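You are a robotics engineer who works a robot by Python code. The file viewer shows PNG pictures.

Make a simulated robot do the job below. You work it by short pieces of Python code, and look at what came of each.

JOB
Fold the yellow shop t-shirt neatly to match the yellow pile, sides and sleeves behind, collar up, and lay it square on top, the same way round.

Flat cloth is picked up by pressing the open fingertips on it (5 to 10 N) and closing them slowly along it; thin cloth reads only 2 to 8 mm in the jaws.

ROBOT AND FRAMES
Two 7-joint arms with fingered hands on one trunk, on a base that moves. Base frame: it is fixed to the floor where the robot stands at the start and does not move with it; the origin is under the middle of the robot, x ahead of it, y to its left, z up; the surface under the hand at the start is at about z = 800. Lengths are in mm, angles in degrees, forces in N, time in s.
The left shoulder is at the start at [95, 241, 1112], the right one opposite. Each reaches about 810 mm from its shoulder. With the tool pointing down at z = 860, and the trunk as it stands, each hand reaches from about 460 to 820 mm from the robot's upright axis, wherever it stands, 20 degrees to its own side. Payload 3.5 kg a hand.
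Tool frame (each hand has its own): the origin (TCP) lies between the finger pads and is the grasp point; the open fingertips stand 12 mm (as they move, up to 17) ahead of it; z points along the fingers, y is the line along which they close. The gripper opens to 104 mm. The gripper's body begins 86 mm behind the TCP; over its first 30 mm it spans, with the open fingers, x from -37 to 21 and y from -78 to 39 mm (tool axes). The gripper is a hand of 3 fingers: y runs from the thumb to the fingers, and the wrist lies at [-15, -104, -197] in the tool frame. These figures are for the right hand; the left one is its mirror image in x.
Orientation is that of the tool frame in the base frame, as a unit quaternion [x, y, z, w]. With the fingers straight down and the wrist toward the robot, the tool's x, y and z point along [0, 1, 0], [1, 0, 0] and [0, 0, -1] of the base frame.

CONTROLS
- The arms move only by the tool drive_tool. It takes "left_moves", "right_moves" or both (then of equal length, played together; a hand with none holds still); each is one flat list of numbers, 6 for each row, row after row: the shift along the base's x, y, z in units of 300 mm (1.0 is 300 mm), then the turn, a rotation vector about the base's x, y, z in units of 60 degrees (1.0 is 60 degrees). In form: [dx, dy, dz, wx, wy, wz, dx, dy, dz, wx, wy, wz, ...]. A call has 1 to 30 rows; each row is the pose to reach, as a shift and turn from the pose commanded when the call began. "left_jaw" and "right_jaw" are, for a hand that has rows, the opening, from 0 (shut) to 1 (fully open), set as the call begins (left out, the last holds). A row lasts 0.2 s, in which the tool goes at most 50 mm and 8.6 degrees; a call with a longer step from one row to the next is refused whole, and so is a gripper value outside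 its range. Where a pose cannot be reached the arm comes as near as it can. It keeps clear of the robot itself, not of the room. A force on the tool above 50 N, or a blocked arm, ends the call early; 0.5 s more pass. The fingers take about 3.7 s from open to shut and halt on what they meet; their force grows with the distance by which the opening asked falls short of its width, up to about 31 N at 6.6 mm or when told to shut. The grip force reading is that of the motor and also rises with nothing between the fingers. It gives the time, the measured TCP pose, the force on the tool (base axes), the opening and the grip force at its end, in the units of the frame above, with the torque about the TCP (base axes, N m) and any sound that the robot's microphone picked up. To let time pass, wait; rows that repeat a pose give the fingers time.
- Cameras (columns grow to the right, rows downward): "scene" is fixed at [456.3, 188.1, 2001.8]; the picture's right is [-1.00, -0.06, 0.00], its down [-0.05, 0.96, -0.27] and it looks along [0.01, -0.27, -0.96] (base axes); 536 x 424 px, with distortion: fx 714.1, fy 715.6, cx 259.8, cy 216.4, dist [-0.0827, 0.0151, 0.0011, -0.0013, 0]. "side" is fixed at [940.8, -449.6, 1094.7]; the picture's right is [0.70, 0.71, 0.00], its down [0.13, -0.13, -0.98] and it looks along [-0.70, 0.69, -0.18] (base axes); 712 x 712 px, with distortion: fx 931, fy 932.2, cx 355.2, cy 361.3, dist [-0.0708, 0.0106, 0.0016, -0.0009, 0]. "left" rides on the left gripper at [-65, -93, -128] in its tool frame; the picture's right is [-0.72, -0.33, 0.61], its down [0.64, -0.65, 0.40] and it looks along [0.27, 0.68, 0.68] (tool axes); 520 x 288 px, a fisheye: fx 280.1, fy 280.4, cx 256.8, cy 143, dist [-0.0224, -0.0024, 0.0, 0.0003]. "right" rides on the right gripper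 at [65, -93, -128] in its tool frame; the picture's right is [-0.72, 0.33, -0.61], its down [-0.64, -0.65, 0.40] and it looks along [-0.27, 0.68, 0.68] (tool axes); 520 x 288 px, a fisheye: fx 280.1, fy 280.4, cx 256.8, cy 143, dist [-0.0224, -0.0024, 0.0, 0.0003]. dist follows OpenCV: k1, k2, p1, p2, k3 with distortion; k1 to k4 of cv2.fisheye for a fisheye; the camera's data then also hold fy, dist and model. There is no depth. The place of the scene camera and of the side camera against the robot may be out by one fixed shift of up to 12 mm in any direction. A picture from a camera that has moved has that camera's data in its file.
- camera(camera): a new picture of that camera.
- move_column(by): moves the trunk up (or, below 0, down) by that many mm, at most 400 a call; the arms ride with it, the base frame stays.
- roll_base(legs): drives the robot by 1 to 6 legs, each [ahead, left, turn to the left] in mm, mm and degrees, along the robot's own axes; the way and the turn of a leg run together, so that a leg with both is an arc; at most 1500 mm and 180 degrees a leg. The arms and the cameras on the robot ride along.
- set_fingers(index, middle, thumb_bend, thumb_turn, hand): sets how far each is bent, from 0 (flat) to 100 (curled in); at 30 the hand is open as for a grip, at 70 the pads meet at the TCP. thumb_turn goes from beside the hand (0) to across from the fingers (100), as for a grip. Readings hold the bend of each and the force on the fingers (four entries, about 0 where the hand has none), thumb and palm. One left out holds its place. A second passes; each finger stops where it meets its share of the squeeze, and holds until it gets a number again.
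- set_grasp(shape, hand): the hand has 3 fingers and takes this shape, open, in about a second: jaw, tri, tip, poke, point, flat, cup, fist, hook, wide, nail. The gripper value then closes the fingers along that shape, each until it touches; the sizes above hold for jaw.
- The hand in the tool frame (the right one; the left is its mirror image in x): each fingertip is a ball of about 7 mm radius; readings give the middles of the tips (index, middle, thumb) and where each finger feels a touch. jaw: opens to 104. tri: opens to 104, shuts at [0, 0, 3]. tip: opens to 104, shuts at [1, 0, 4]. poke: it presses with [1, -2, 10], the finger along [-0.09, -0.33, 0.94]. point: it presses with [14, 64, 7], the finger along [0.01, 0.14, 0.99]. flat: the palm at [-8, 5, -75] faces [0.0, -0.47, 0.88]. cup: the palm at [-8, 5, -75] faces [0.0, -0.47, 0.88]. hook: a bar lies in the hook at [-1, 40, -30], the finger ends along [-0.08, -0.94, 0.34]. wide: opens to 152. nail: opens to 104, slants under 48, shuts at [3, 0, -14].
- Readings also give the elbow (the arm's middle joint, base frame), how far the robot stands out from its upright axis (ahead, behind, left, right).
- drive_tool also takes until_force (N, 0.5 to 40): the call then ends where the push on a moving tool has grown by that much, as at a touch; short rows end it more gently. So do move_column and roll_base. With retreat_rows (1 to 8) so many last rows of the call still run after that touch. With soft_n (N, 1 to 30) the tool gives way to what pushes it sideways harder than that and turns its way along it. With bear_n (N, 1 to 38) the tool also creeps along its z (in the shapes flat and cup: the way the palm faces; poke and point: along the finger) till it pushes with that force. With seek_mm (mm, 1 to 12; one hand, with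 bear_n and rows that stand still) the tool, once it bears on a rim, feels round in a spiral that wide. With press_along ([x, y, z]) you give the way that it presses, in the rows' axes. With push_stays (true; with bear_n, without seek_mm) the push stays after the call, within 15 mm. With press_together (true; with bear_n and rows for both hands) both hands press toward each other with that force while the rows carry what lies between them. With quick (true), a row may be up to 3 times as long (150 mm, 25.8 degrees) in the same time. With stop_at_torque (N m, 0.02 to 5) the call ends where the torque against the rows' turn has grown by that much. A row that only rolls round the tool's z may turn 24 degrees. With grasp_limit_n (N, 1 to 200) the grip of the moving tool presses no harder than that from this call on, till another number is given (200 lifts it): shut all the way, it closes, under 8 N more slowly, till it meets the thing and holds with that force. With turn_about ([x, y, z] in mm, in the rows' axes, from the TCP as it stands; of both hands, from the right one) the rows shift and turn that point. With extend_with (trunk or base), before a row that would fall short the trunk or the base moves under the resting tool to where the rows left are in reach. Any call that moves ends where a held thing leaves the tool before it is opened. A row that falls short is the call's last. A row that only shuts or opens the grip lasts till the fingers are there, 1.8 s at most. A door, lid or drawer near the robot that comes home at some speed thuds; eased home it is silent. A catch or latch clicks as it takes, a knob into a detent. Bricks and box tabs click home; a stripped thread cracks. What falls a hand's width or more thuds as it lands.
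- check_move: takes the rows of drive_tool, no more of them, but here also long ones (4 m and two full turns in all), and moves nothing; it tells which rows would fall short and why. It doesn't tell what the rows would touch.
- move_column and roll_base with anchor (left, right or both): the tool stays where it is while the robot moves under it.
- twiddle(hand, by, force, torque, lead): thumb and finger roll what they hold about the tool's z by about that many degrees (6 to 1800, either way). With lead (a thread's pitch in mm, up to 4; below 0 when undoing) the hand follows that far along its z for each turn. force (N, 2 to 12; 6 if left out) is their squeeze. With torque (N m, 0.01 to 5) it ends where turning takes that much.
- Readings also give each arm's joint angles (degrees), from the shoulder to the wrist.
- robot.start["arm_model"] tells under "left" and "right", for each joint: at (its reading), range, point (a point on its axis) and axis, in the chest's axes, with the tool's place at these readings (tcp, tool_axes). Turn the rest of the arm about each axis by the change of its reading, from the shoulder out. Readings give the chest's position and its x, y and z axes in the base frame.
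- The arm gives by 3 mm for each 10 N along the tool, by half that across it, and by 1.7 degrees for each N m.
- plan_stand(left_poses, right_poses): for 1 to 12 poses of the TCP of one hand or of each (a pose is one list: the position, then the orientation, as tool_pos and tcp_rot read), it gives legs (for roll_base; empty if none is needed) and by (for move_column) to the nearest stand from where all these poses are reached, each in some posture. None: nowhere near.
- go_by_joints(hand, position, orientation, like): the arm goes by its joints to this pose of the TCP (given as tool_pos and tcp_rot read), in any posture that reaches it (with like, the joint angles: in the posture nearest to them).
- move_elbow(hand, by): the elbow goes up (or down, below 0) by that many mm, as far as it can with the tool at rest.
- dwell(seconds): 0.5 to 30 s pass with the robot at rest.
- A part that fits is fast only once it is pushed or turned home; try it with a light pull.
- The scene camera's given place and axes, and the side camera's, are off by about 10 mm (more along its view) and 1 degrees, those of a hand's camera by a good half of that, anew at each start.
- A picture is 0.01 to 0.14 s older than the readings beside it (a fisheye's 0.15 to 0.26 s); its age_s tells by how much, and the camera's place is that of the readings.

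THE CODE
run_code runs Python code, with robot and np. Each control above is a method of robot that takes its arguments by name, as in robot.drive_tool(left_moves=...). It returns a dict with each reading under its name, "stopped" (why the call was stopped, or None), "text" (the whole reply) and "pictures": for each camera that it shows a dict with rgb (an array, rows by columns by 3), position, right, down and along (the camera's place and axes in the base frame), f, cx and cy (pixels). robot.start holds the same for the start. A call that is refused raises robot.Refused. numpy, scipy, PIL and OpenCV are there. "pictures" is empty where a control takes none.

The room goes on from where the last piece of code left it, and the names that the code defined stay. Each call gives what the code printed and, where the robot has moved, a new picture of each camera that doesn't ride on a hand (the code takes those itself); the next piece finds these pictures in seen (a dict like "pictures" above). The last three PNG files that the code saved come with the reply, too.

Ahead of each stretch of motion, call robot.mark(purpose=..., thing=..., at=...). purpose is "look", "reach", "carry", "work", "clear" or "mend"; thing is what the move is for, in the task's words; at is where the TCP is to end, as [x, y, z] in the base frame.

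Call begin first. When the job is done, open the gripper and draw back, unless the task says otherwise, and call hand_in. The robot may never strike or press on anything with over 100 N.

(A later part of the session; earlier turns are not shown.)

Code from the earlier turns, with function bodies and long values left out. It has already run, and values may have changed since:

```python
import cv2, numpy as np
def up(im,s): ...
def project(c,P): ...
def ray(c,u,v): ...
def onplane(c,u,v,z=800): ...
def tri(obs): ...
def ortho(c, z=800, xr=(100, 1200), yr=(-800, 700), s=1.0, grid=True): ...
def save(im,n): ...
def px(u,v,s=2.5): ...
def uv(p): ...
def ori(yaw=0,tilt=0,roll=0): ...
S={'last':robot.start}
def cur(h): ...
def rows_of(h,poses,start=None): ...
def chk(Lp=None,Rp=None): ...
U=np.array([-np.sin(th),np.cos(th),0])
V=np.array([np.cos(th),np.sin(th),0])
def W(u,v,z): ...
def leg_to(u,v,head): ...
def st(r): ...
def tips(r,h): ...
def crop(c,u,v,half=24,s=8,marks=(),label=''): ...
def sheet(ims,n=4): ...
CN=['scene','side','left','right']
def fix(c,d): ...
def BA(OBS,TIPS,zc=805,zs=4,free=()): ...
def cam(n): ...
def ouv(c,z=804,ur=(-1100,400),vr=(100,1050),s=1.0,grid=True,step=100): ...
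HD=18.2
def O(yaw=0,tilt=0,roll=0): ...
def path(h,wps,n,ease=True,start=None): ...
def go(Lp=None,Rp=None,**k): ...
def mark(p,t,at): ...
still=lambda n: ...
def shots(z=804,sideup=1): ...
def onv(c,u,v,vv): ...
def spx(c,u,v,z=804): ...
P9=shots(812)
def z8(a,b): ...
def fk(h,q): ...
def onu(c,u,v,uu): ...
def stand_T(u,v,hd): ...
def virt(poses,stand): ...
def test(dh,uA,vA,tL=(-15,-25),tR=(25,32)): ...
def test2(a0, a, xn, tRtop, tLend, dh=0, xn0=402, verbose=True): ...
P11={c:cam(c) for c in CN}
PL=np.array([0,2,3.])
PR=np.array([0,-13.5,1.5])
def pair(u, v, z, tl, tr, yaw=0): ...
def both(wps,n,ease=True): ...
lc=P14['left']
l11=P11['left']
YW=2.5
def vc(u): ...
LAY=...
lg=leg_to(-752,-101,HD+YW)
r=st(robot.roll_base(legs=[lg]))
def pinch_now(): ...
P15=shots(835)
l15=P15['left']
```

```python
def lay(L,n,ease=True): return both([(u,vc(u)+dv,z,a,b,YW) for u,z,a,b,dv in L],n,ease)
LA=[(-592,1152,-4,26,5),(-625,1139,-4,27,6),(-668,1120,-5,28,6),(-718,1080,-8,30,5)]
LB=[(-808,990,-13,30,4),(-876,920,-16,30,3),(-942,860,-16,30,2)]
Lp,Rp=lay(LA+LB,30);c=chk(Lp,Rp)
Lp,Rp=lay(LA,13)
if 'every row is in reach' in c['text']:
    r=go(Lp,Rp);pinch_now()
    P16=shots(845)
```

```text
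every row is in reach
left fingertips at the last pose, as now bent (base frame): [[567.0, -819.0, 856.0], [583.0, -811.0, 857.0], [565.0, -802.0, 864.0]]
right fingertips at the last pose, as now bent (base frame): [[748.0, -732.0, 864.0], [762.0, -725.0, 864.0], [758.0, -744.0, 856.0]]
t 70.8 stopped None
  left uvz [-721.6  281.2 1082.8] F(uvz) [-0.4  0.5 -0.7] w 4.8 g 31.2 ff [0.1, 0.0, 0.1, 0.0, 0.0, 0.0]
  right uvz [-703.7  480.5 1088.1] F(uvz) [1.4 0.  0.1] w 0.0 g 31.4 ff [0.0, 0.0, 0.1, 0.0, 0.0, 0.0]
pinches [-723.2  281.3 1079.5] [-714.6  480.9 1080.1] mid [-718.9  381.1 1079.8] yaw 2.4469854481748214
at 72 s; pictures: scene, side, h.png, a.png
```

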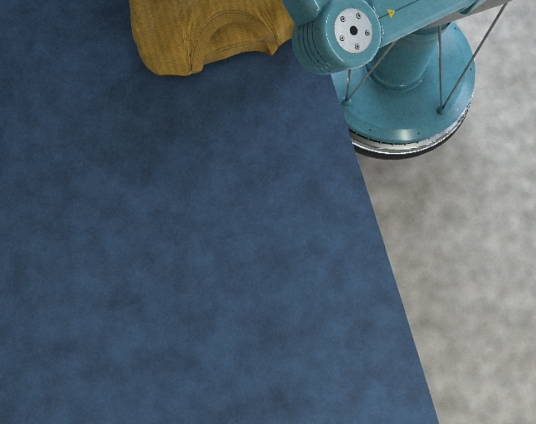

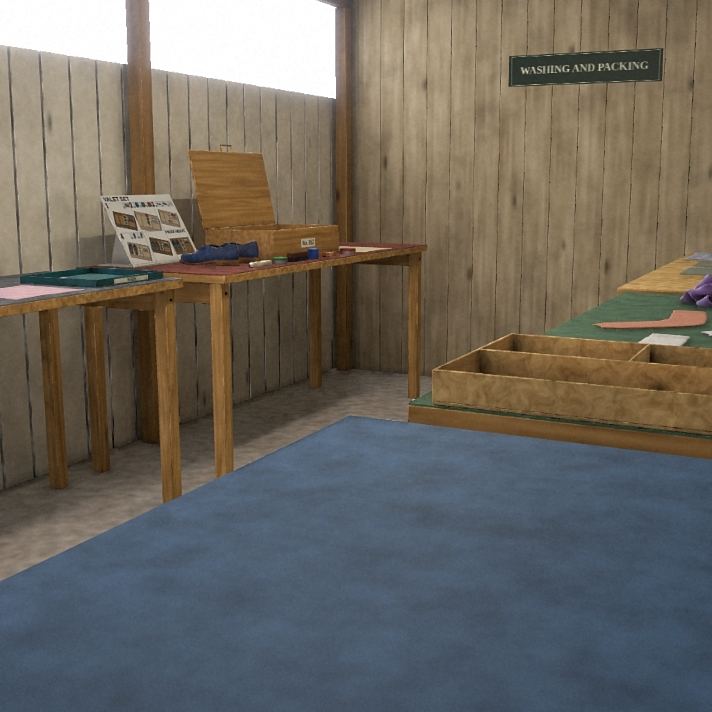

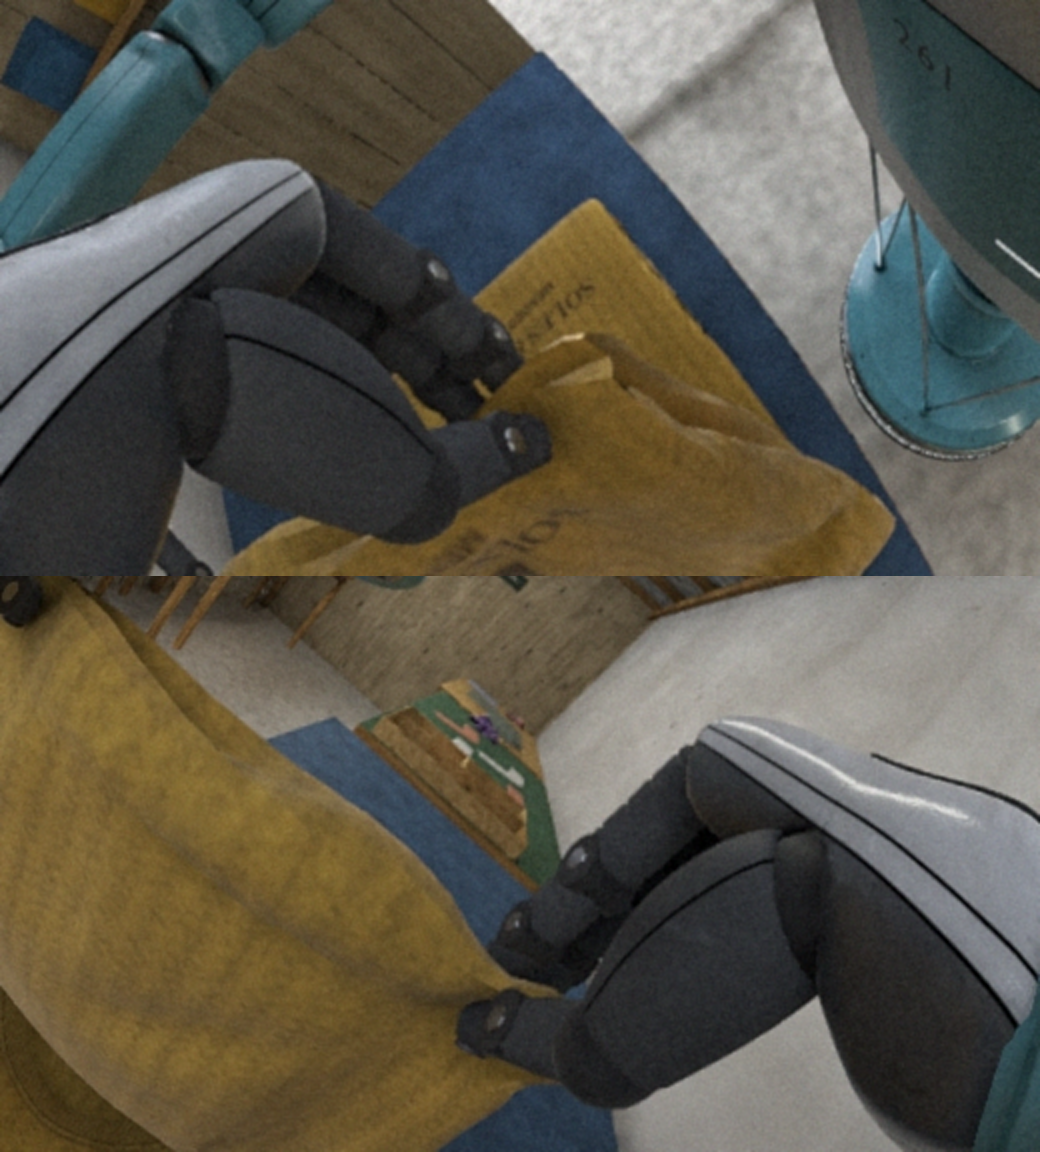

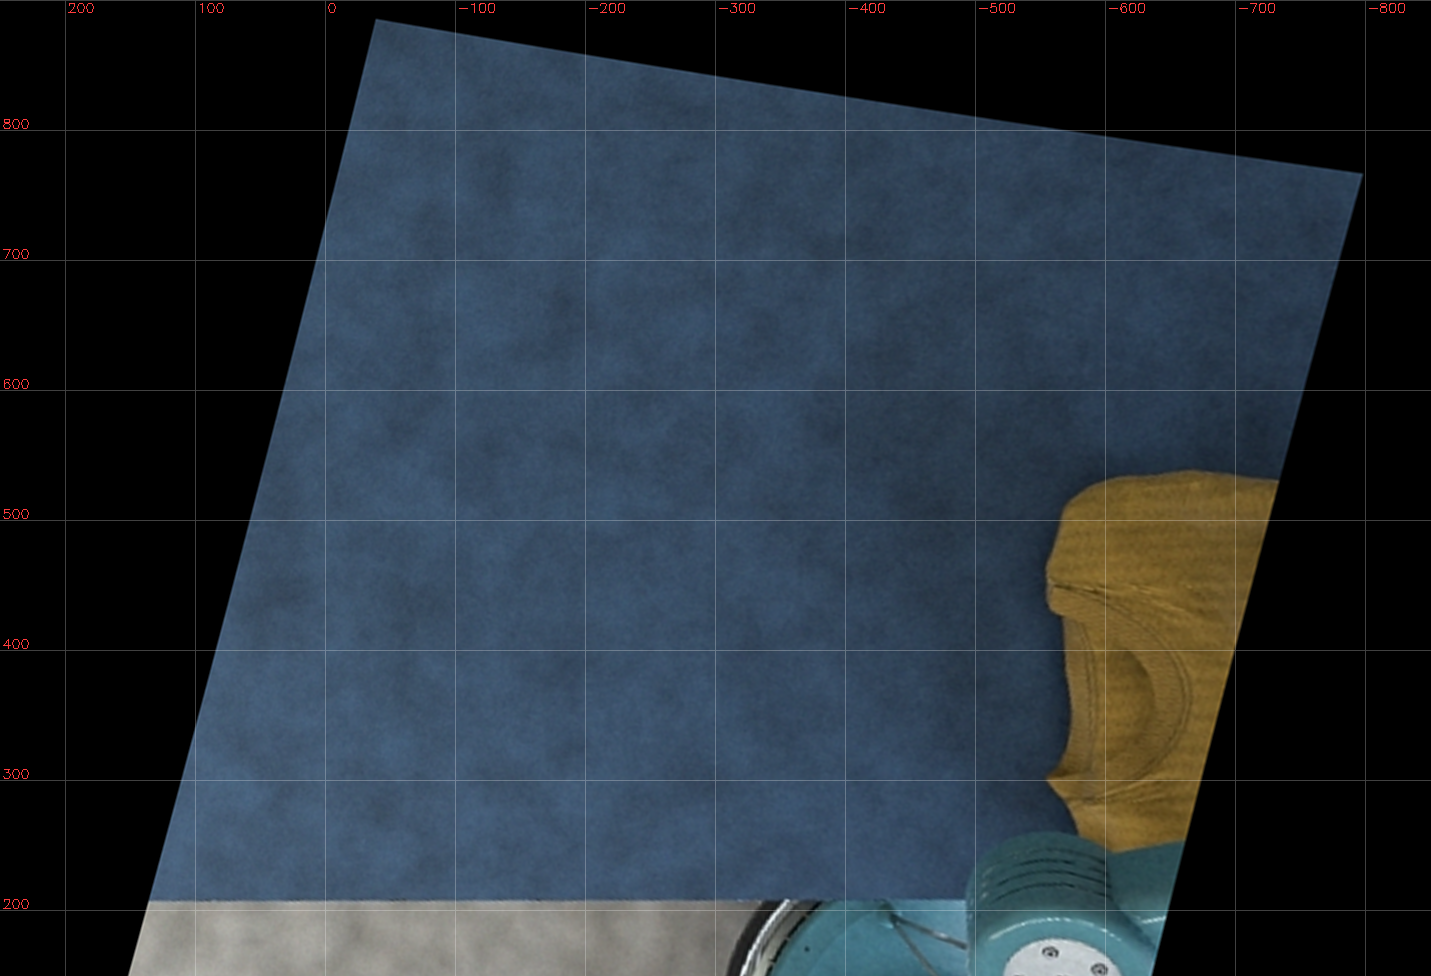

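```python
def gam(im,g=0.7): return np.clip(255*(im/255.)**g,0,255).astype(np.uint8)
def avg(n,k=4):
    cs=[cam(n) for _ in range(k)];c=dict(cs[-1]);c['rgb']=np.mean([x['rgb'] for x in cs],0).astype(np.uint8);return c
a=ouv(P15['scene'],z=835,ur=(-760,-500),vr=(170,570),s=2.5,step=50);b=ouv(P16['scene'],z=825,ur=(-760,-500),vr=(170,570),s=2.5,step=50)
save(gam(np.hstack([a,b])),'a.png')
save(gam(ouv(P16['left'],z=835,ur=(-1050,-550),vr=(150,600),s=2,step=50)),'b.png')
save(gam(up(P16['right']['rgb'],2.5)),'c.png')
```

```text
at 72 s; pictures: a.png, b.png, c.png
```

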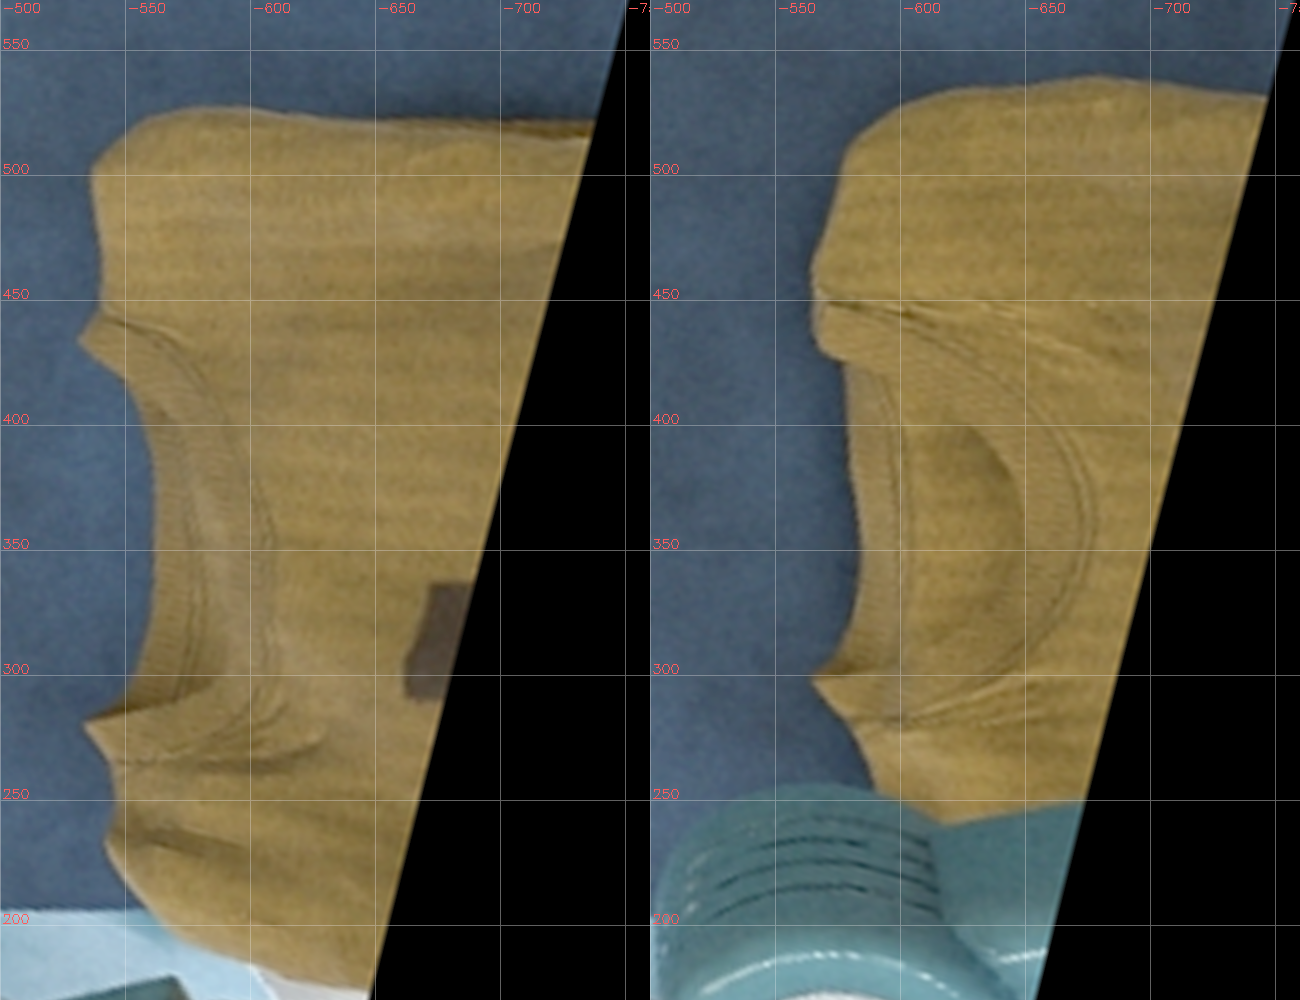

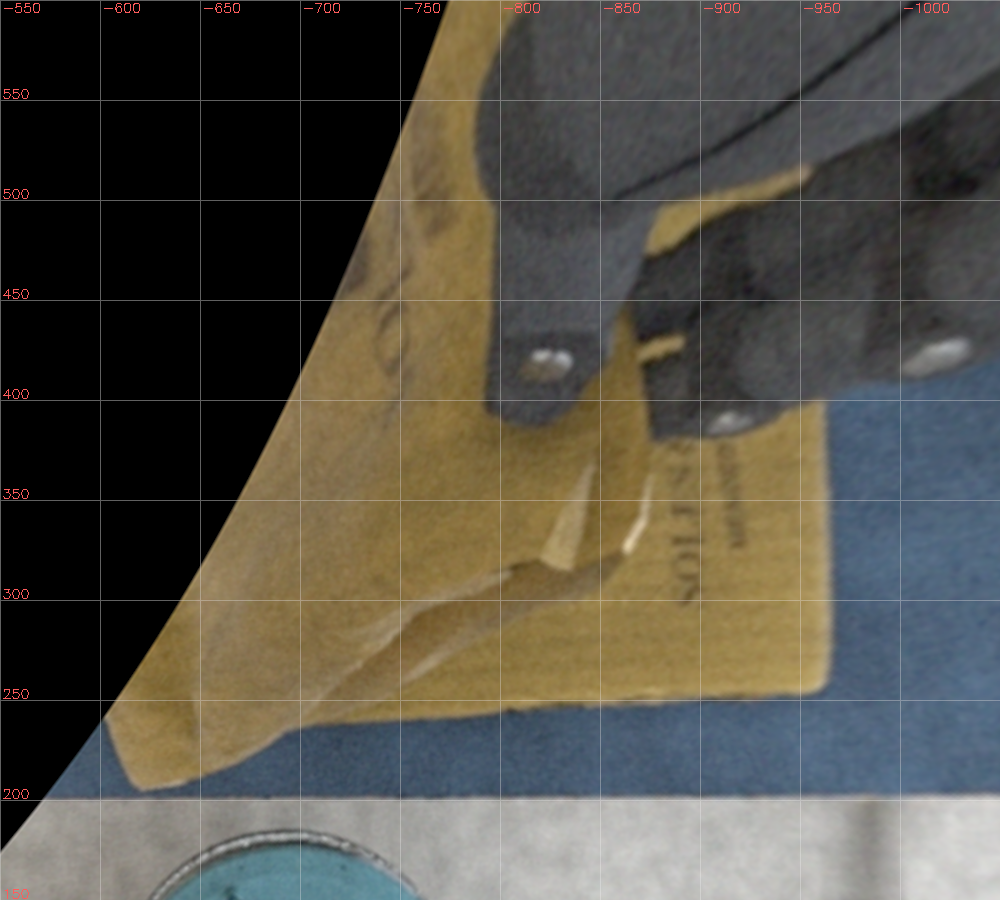

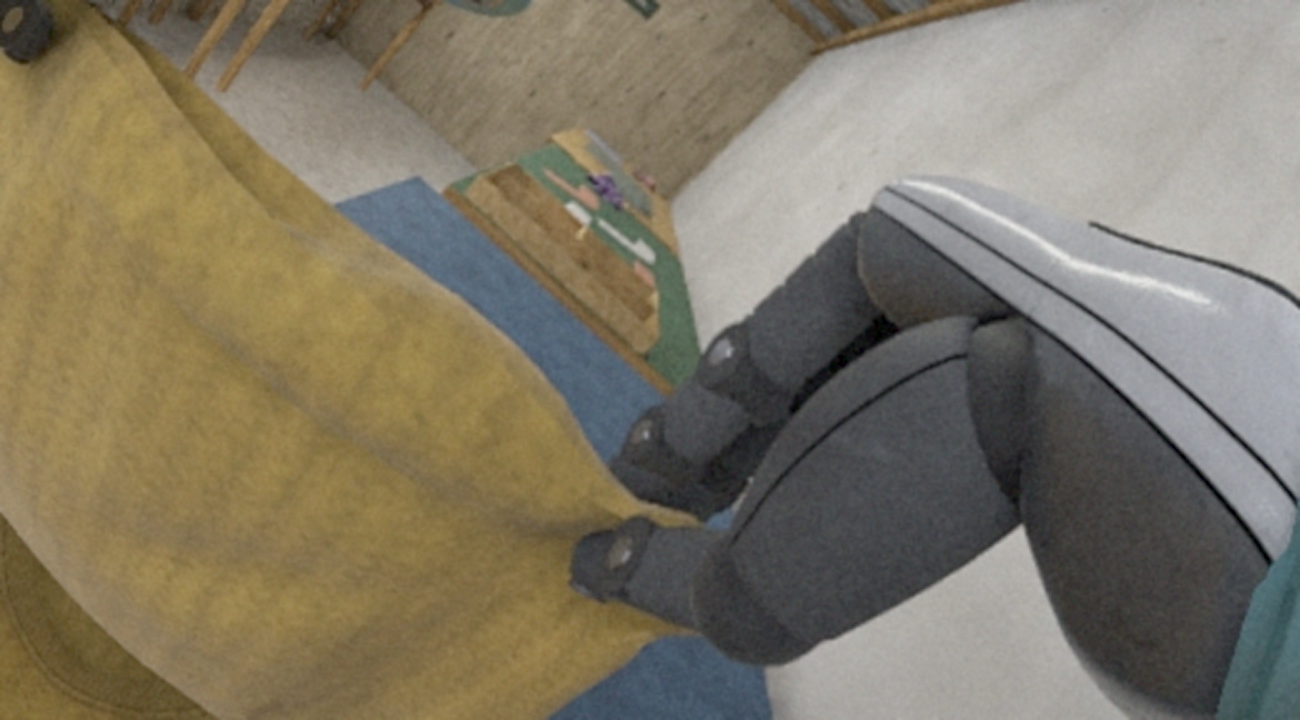

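```python
LB=[(-810,992,-13,30,3),(-880,922,-16,30,2),(-942,866,-16,30,2)]
Lp,Rp=lay(LB,18);c=chk(Lp,Rp)
def shots2(z=850):
    P={c:cam(c) for c in CN}
    save(gam(np.vstack([up(P['left']['rgb'],2),up(P['right']['rgb'],2)]),.8),'h.png')
    save(gam(np.hstack([ouv(P['scene'],z=z,ur=(-760,-500),vr=(170,570),s=2,step=50),ouv(P['right'],z=z,ur=(-1000,-550),vr=(170,570),s=2,step=50)])),'a.png')
    return P
if 'every row is in reach' in c['text']:
    r=go(Lp,Rp);pinch_now()
    P17=shots2(850)
```

```text
every row is in reach
left fingertips at the last pose, as now bent (base frame): [[566.0, -817.0, 863.0], [583.0, -810.0, 863.0], [564.0, -802.0, 870.0]]
right fingertips at the last pose, as now bent (base frame): [[747.0, -731.0, 871.0], [762.0, -724.0, 870.0], [756.0, -744.0, 862.0]]
t 79.5 stopped None
  left uvz [-944.2  287.5  870. ] F(uvz) [ 0.   0.6 -0.5] w 4.8 g 31.1 ff [0.0, 0.0, 0.1, 0.0, 0.0, 0.1]
  right uvz [-925.7  487.2  874.1] F(uvz) [1.7 0.2 0.9] w 0.0 g 31.2 ff [0.0, 0.0, 0.0, 0.0, 0.0, 0.1]
pinches [-945.3  287.5  866.6] [-936.6  487.7  866. ] mid [-940.9  387.6  866.3] yaw 2.505235920424258
at 80 s; pictures: scene, side, h.png, a.png
```

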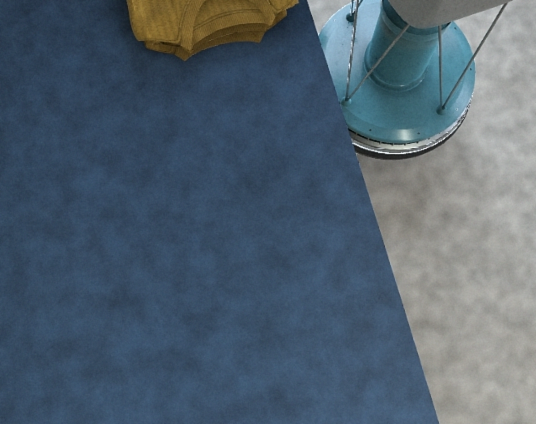

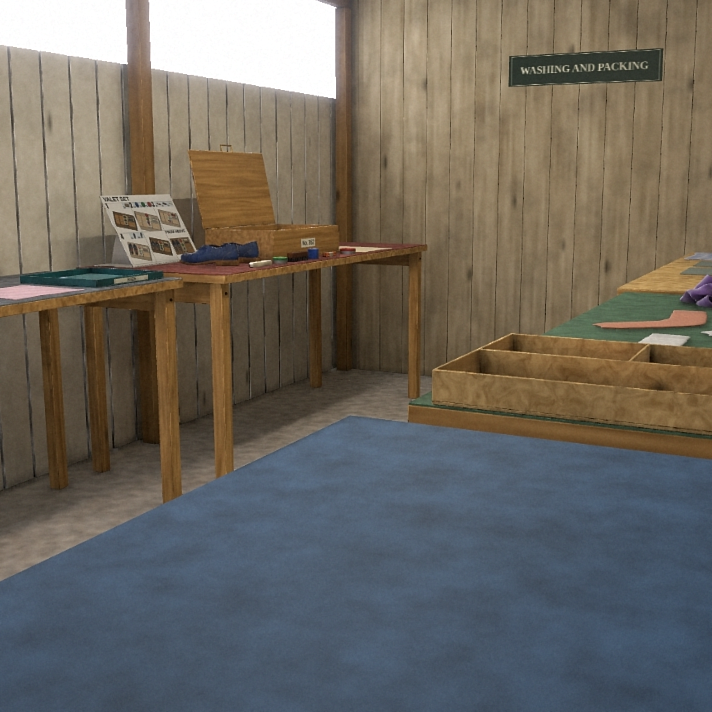

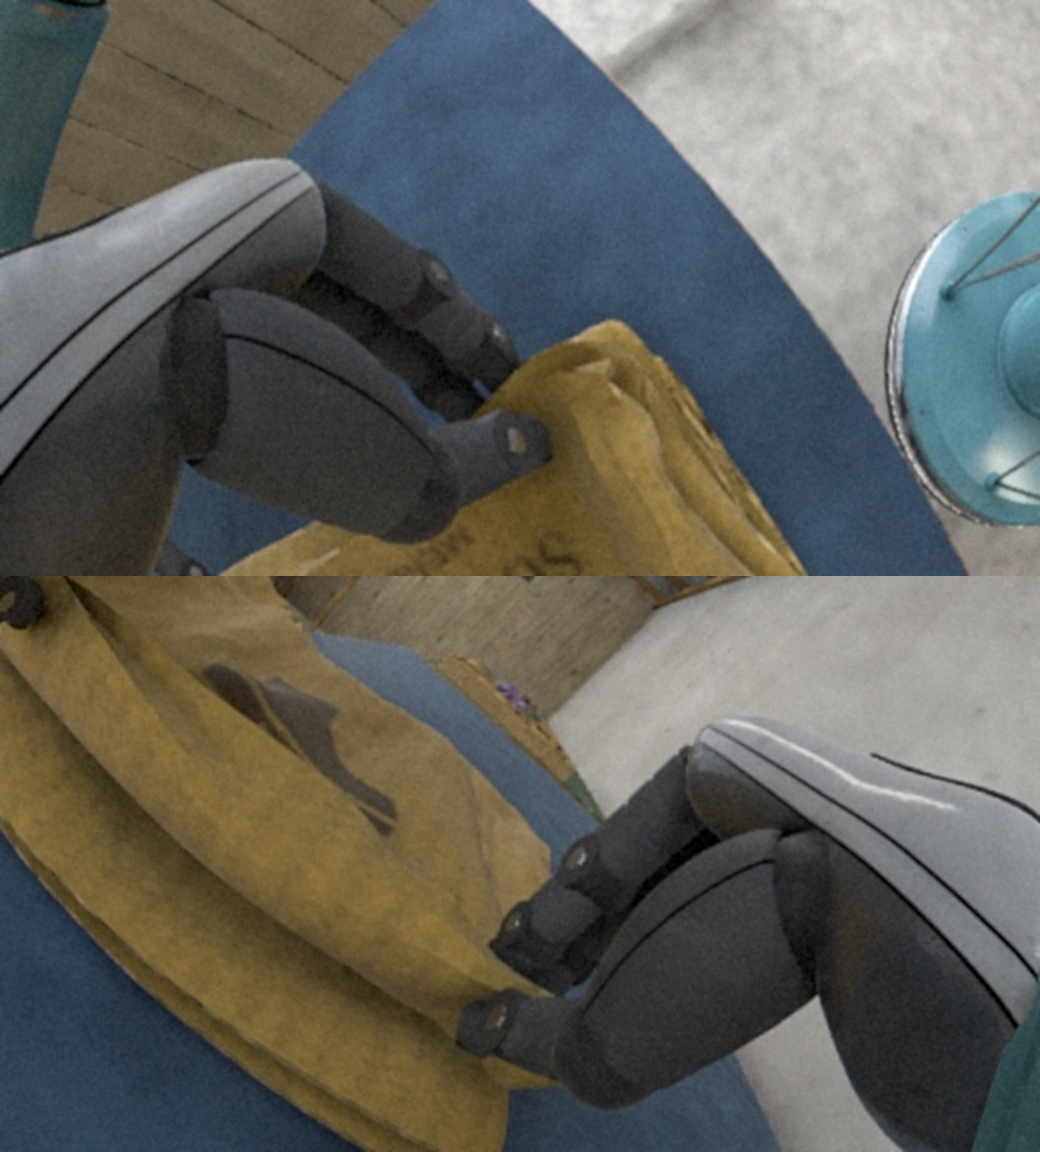

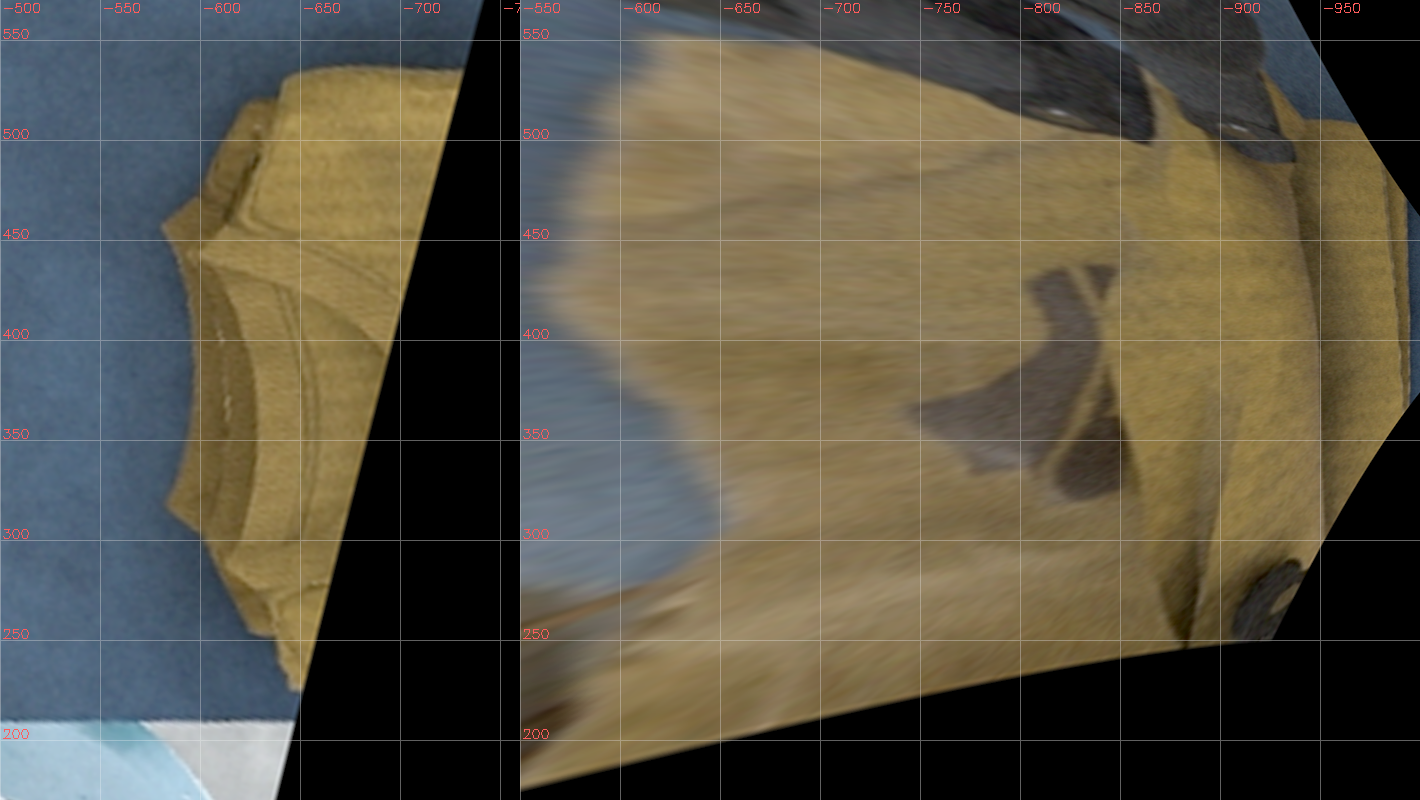

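```python
sA=avg('scene',6)
save(gam(np.vstack([up(sA['rgb'][0:70,115:310],7),up(P9['scene']['rgb'][0:70,115:310],7)])),'a.png')
save(gam(up(avg('right')['rgb'],3)),'b.png')
print(S['last']['text'])
```

```text
t: 79.5
left_tool_pos: [568.0, -807.2, 870.0]
left_tcp_rot: [0.974, 0.179, -0.028, -0.136]
left_wrist_force: [0.6, 0.2, -0.5]
left_wrist_torque: [0.06, 0.13, -0.01]
left_grip_width: 4.8
left_grasp_force: 31.1
left_shape: jaw
left_bend: [68.0, 69.0, 68.0, 100.0]
left_finger forces: [0.0, 0.0, 0.1, 0.0, 0.0, 0.1]
left_fingertips: [[-5.9, 9.8, 4.3], [12.5, 8.2, 3.5], [-2.7, -6.6, 1.4]]
left_joint angles: [99.6, -19.0, -91.9, 69.7, 88.1, -67.1, 0.6]
left_elbow: [443.0, -507.0, 1098.0]
right_tool_pos: [752.0, -727.2, 874.1]
right_tcp_rot: [-0.172, 0.949, 0.258, -0.049]
right_wrist_force: [-0.4, 1.7, 0.9]
right_wrist_torque: [-0.27, -0.05, 0.03]
right_grip_width: 0.0
right_grasp_force: 31.2
right_shape: jaw
right_bend: [72.0, 73.0, 58.0, 100.0]
right_finger forces: [0.0, 0.0, 0.0, 0.0, 0.0, 0.1]
right_fingertips: [[5.8, -2.9, 1.5], [-9.6, -2.4, 3.3], [1.8, -21.0, 2.3]]
right_joint angles: [80.1, 38.1, -68.7, 50.8, 140.0, -80.0, -91.4]
right_elbow: [579.0, -1011.0, 1026.0]
left joints allow a turn about the tool's z of: [20.0, -40.0]
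right joints allow a turn about the tool's z of: [60.0, -20.0]
trunk travel left (down, up): [-209.0, 545.0]
robot x, y, heading: [133.9, -735.8, 19.2]
stands out: [650.0, 240.0, 310.0, 480.0]
chest position: [202.0, -712.7, 1115.8]
chest axes: [[0.9236, 0.3201, -0.211], [-0.3275, 0.9448, -0.0001], [0.1993, 0.0692, 0.9775]]
at 82 s; pictures: a.png, b.png
```

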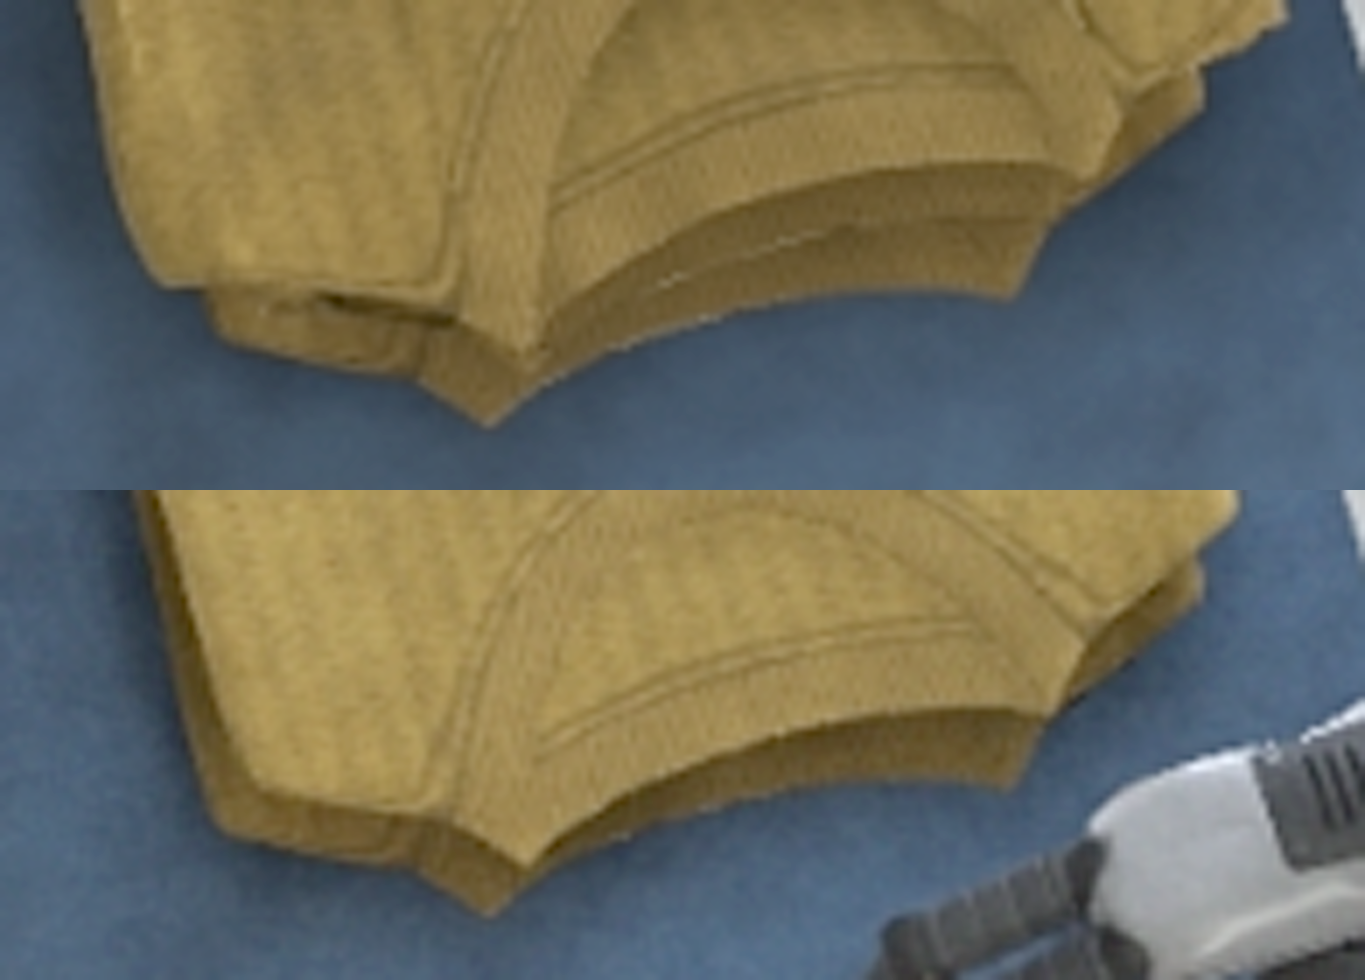

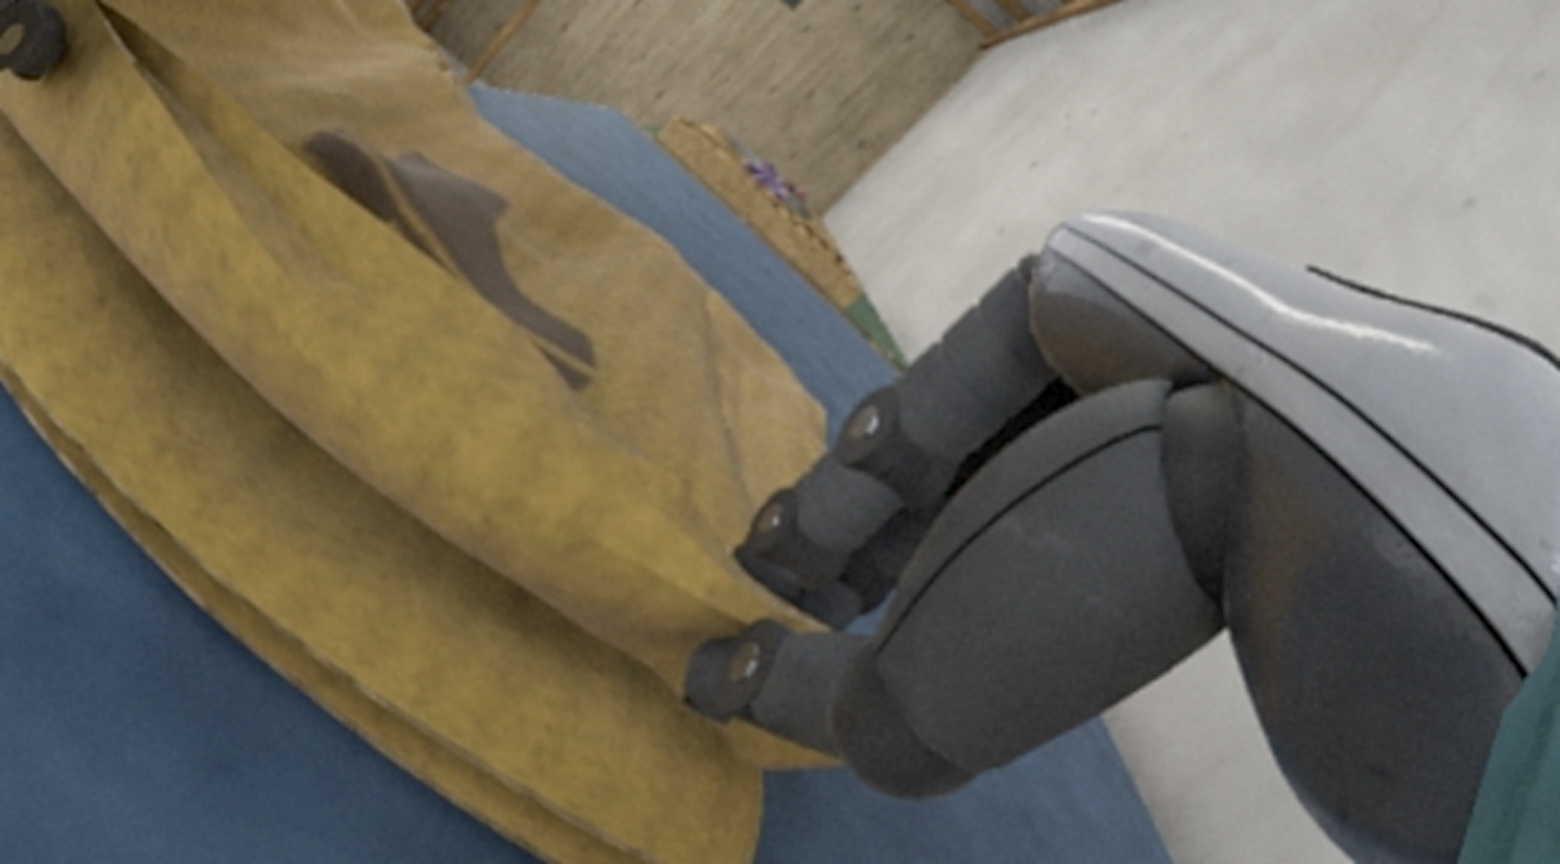

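```python
Lp,Rp=lay([(-946,861,-16,30,1)],2,False);c=chk(Lp,Rp)
go(Lp,Rp)
mark('clear','yellow t-shirt',W(-880,290,1000))
pl,ql=cur('left');pr,qr=cur('right')
Lp=[(pl+W(0,0,k),ql) for k in (0,0,2,6)];Rp=[(pr+W(-j,0,k),qr) for j,k in ((0,0),(1,0),(3,2),(6,5))]
Lp+=path('left',[(pl+W(-5,0,40),O(-90+YW,-12)),(W(-890,290,1000),O(-90+YW,0))],9,start=Lp[-1])
Rp+=path('right',[(pr+W(-22,0,38),O(90+YW,27)),(W(-900,480,1000),O(90+YW,0))],9,start=Rp[-1])
c=chk(Lp,Rp)
if 'every row is in reach' in c['text']:
    r=go(Lp,Rp,left_jaw=0.45,right_jaw=0.45)
    P18=shots2(855)
```

```text
every row is in reach
left fingertips at the last pose, as now bent (base frame): [[567.0, -822.0, 857.0], [584.0, -814.0, 858.0], [566.0, -806.0, 865.0]]
right fingertips at the last pose, as now bent (base frame): [[748.0, -736.0, 866.0], [763.0, -729.0, 865.0], [758.0, -748.0, 857.0]]
t 83.1 stopped None
  left uvz [-949.3  287.7  864.4] F(uvz) [ 0.1  0.6 -0.2] w 4.8 g 30.5 ff [0.0, 0.0, 0.0, 0.1, 0.0, 0.0]
  right uvz [-930.7  486.7  868.9] F(uvz) [2.1 0.1 0.9] w 0.0 g 31.3 ff [0.0, 0.0, 0.0, 0.0, 0.0, 0.1]
every row is in reach
left fingertips at the last pose, as now bent (base frame): [[552.0, -767.0, 995.0], [568.0, -758.0, 995.0], [549.0, -749.0, 998.0]]
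right fingertips at the last pose, as now bent (base frame): [[733.0, -710.0, 998.0], [748.0, -704.0, 997.0], [744.0, -725.0, 998.0]]
t 87.2 stopped None
  left uvz [-890.8  289.7 1000. ] F(uvz) [-1.1  0.3 -0.8] w 47.5 g 0.0 ff [0.0, 0.0, 0.0, 0.0, 0.0, 0.0]
  right uvz [-900.2  479.8 1000.2] F(uvz) [ 0.3 -0.3  0. ] w 46.1 g 0.0 ff [0.0, 0.0, 0.0, 0.0, 0.0, 0.0]
at 87 s; pictures: scene, side, h.png, a.png
```

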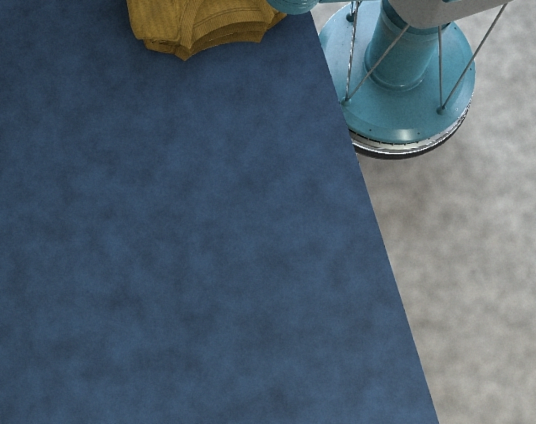

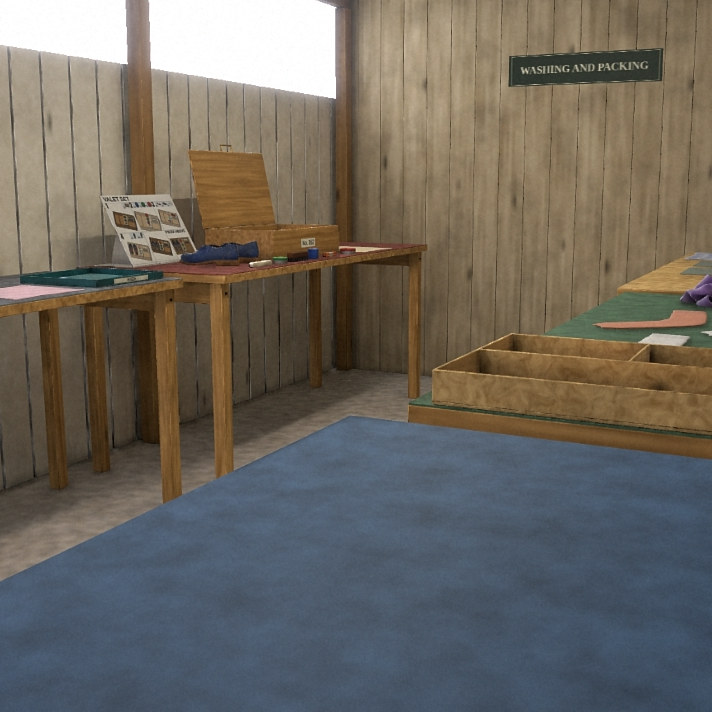

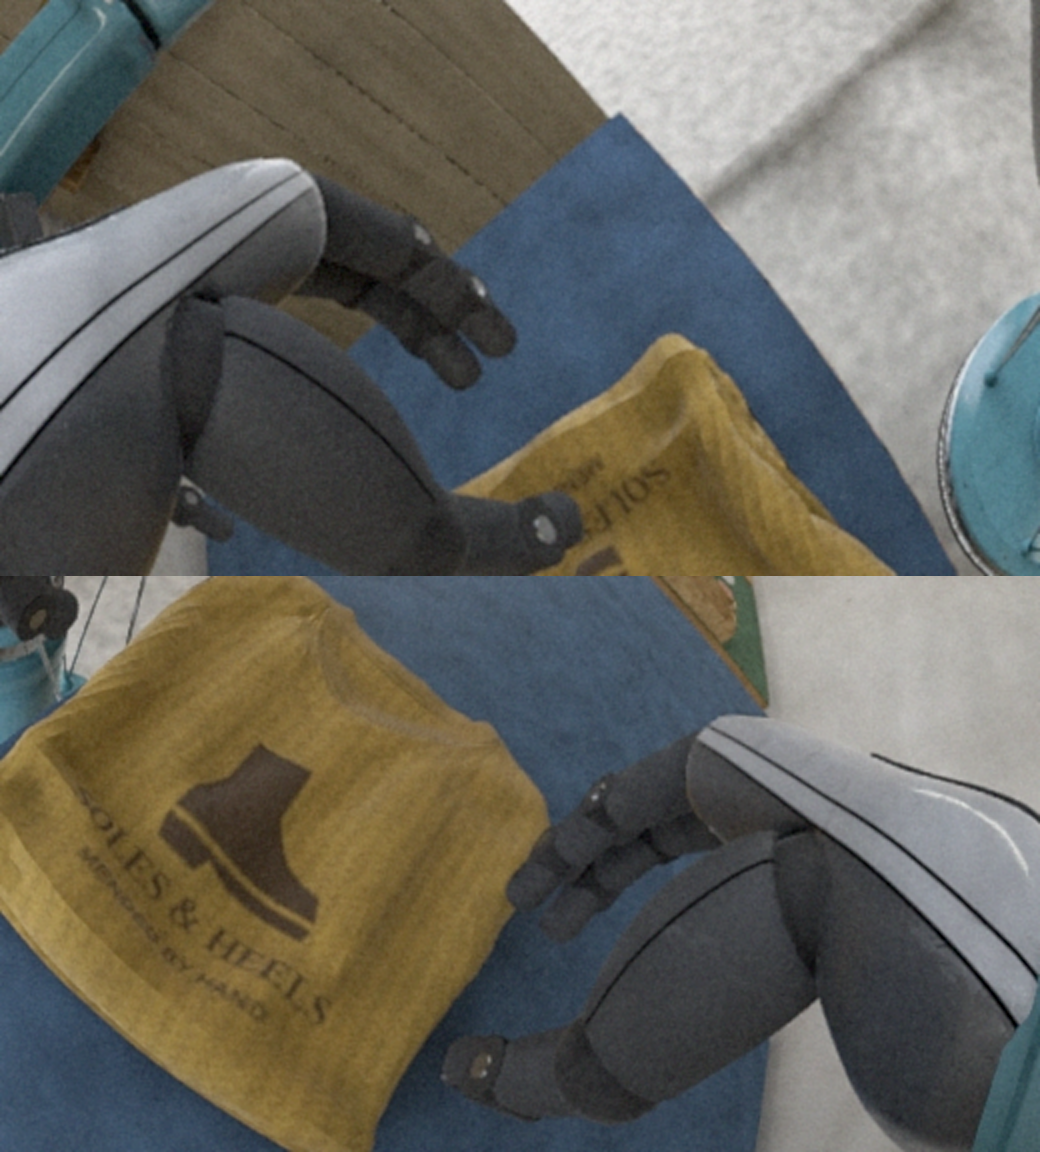

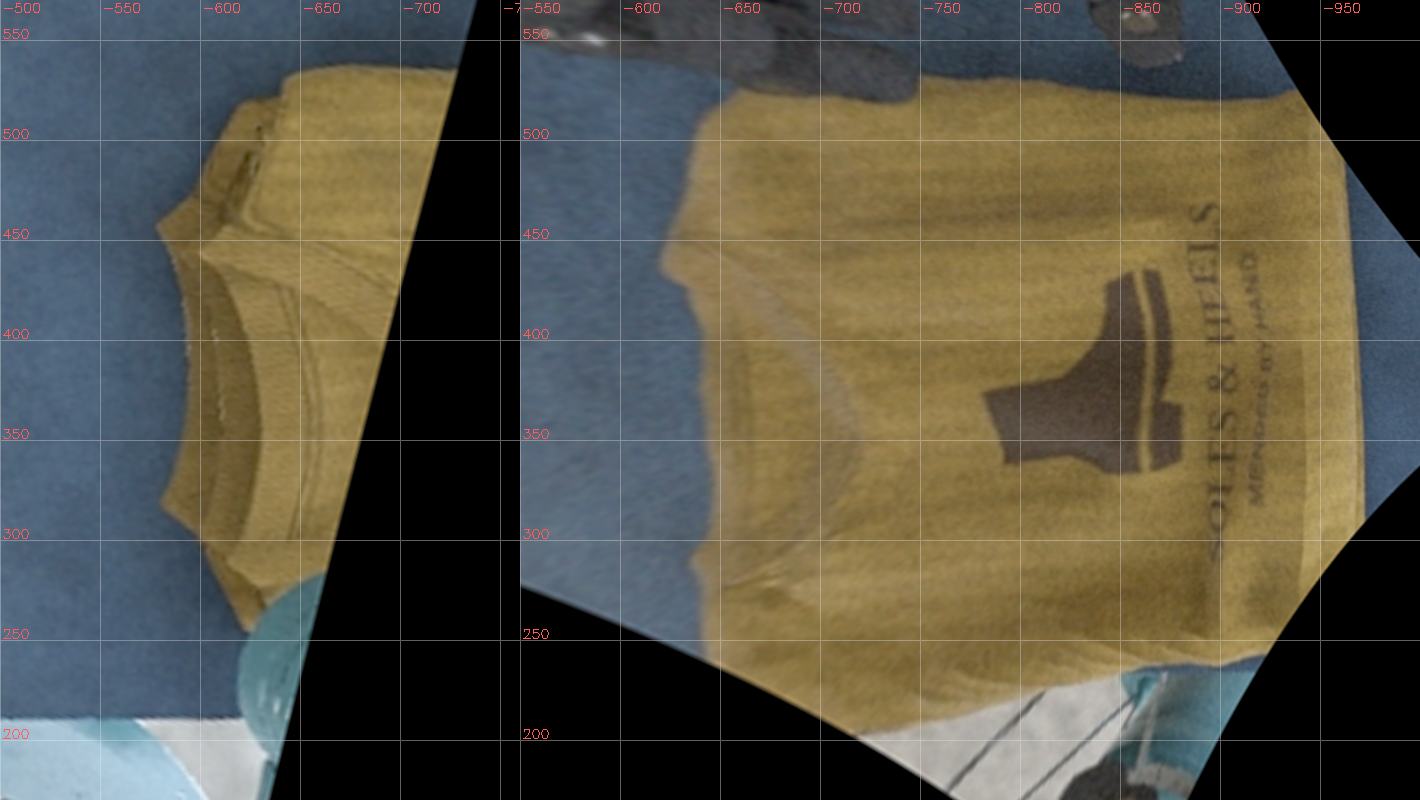

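```python
PILE=np.array([(-608,442.5),(-622,460),(-641,509),(-960,524),(-968,255),(-656,234),(-631,282),(-616,296),(-630,370)])
def overlay(c,z,ur=(-1020,-580),vr=(170,570),s=2):
    im=gam(ouv(c,z=z,ur=ur,vr=vr,s=s,step=50))
    pts=np.array([[(ur[1]-u)*s,(vr[1]-v)*s] for u,v in PILE]).astype(np.int32);cv2.polylines(im,[pts],True,(255,0,0),1);return im
print(uv(P18['left']['position']),uv(P18['right']['position']))
save(np.hstack([overlay(P18['left'],860),overlay(P18['right'],865)]),'a.png')
```

```text
[-815.9  220.5 1116.4] [-992.9  421.7 1126.1]
at 87 s; pictures: a.png
```

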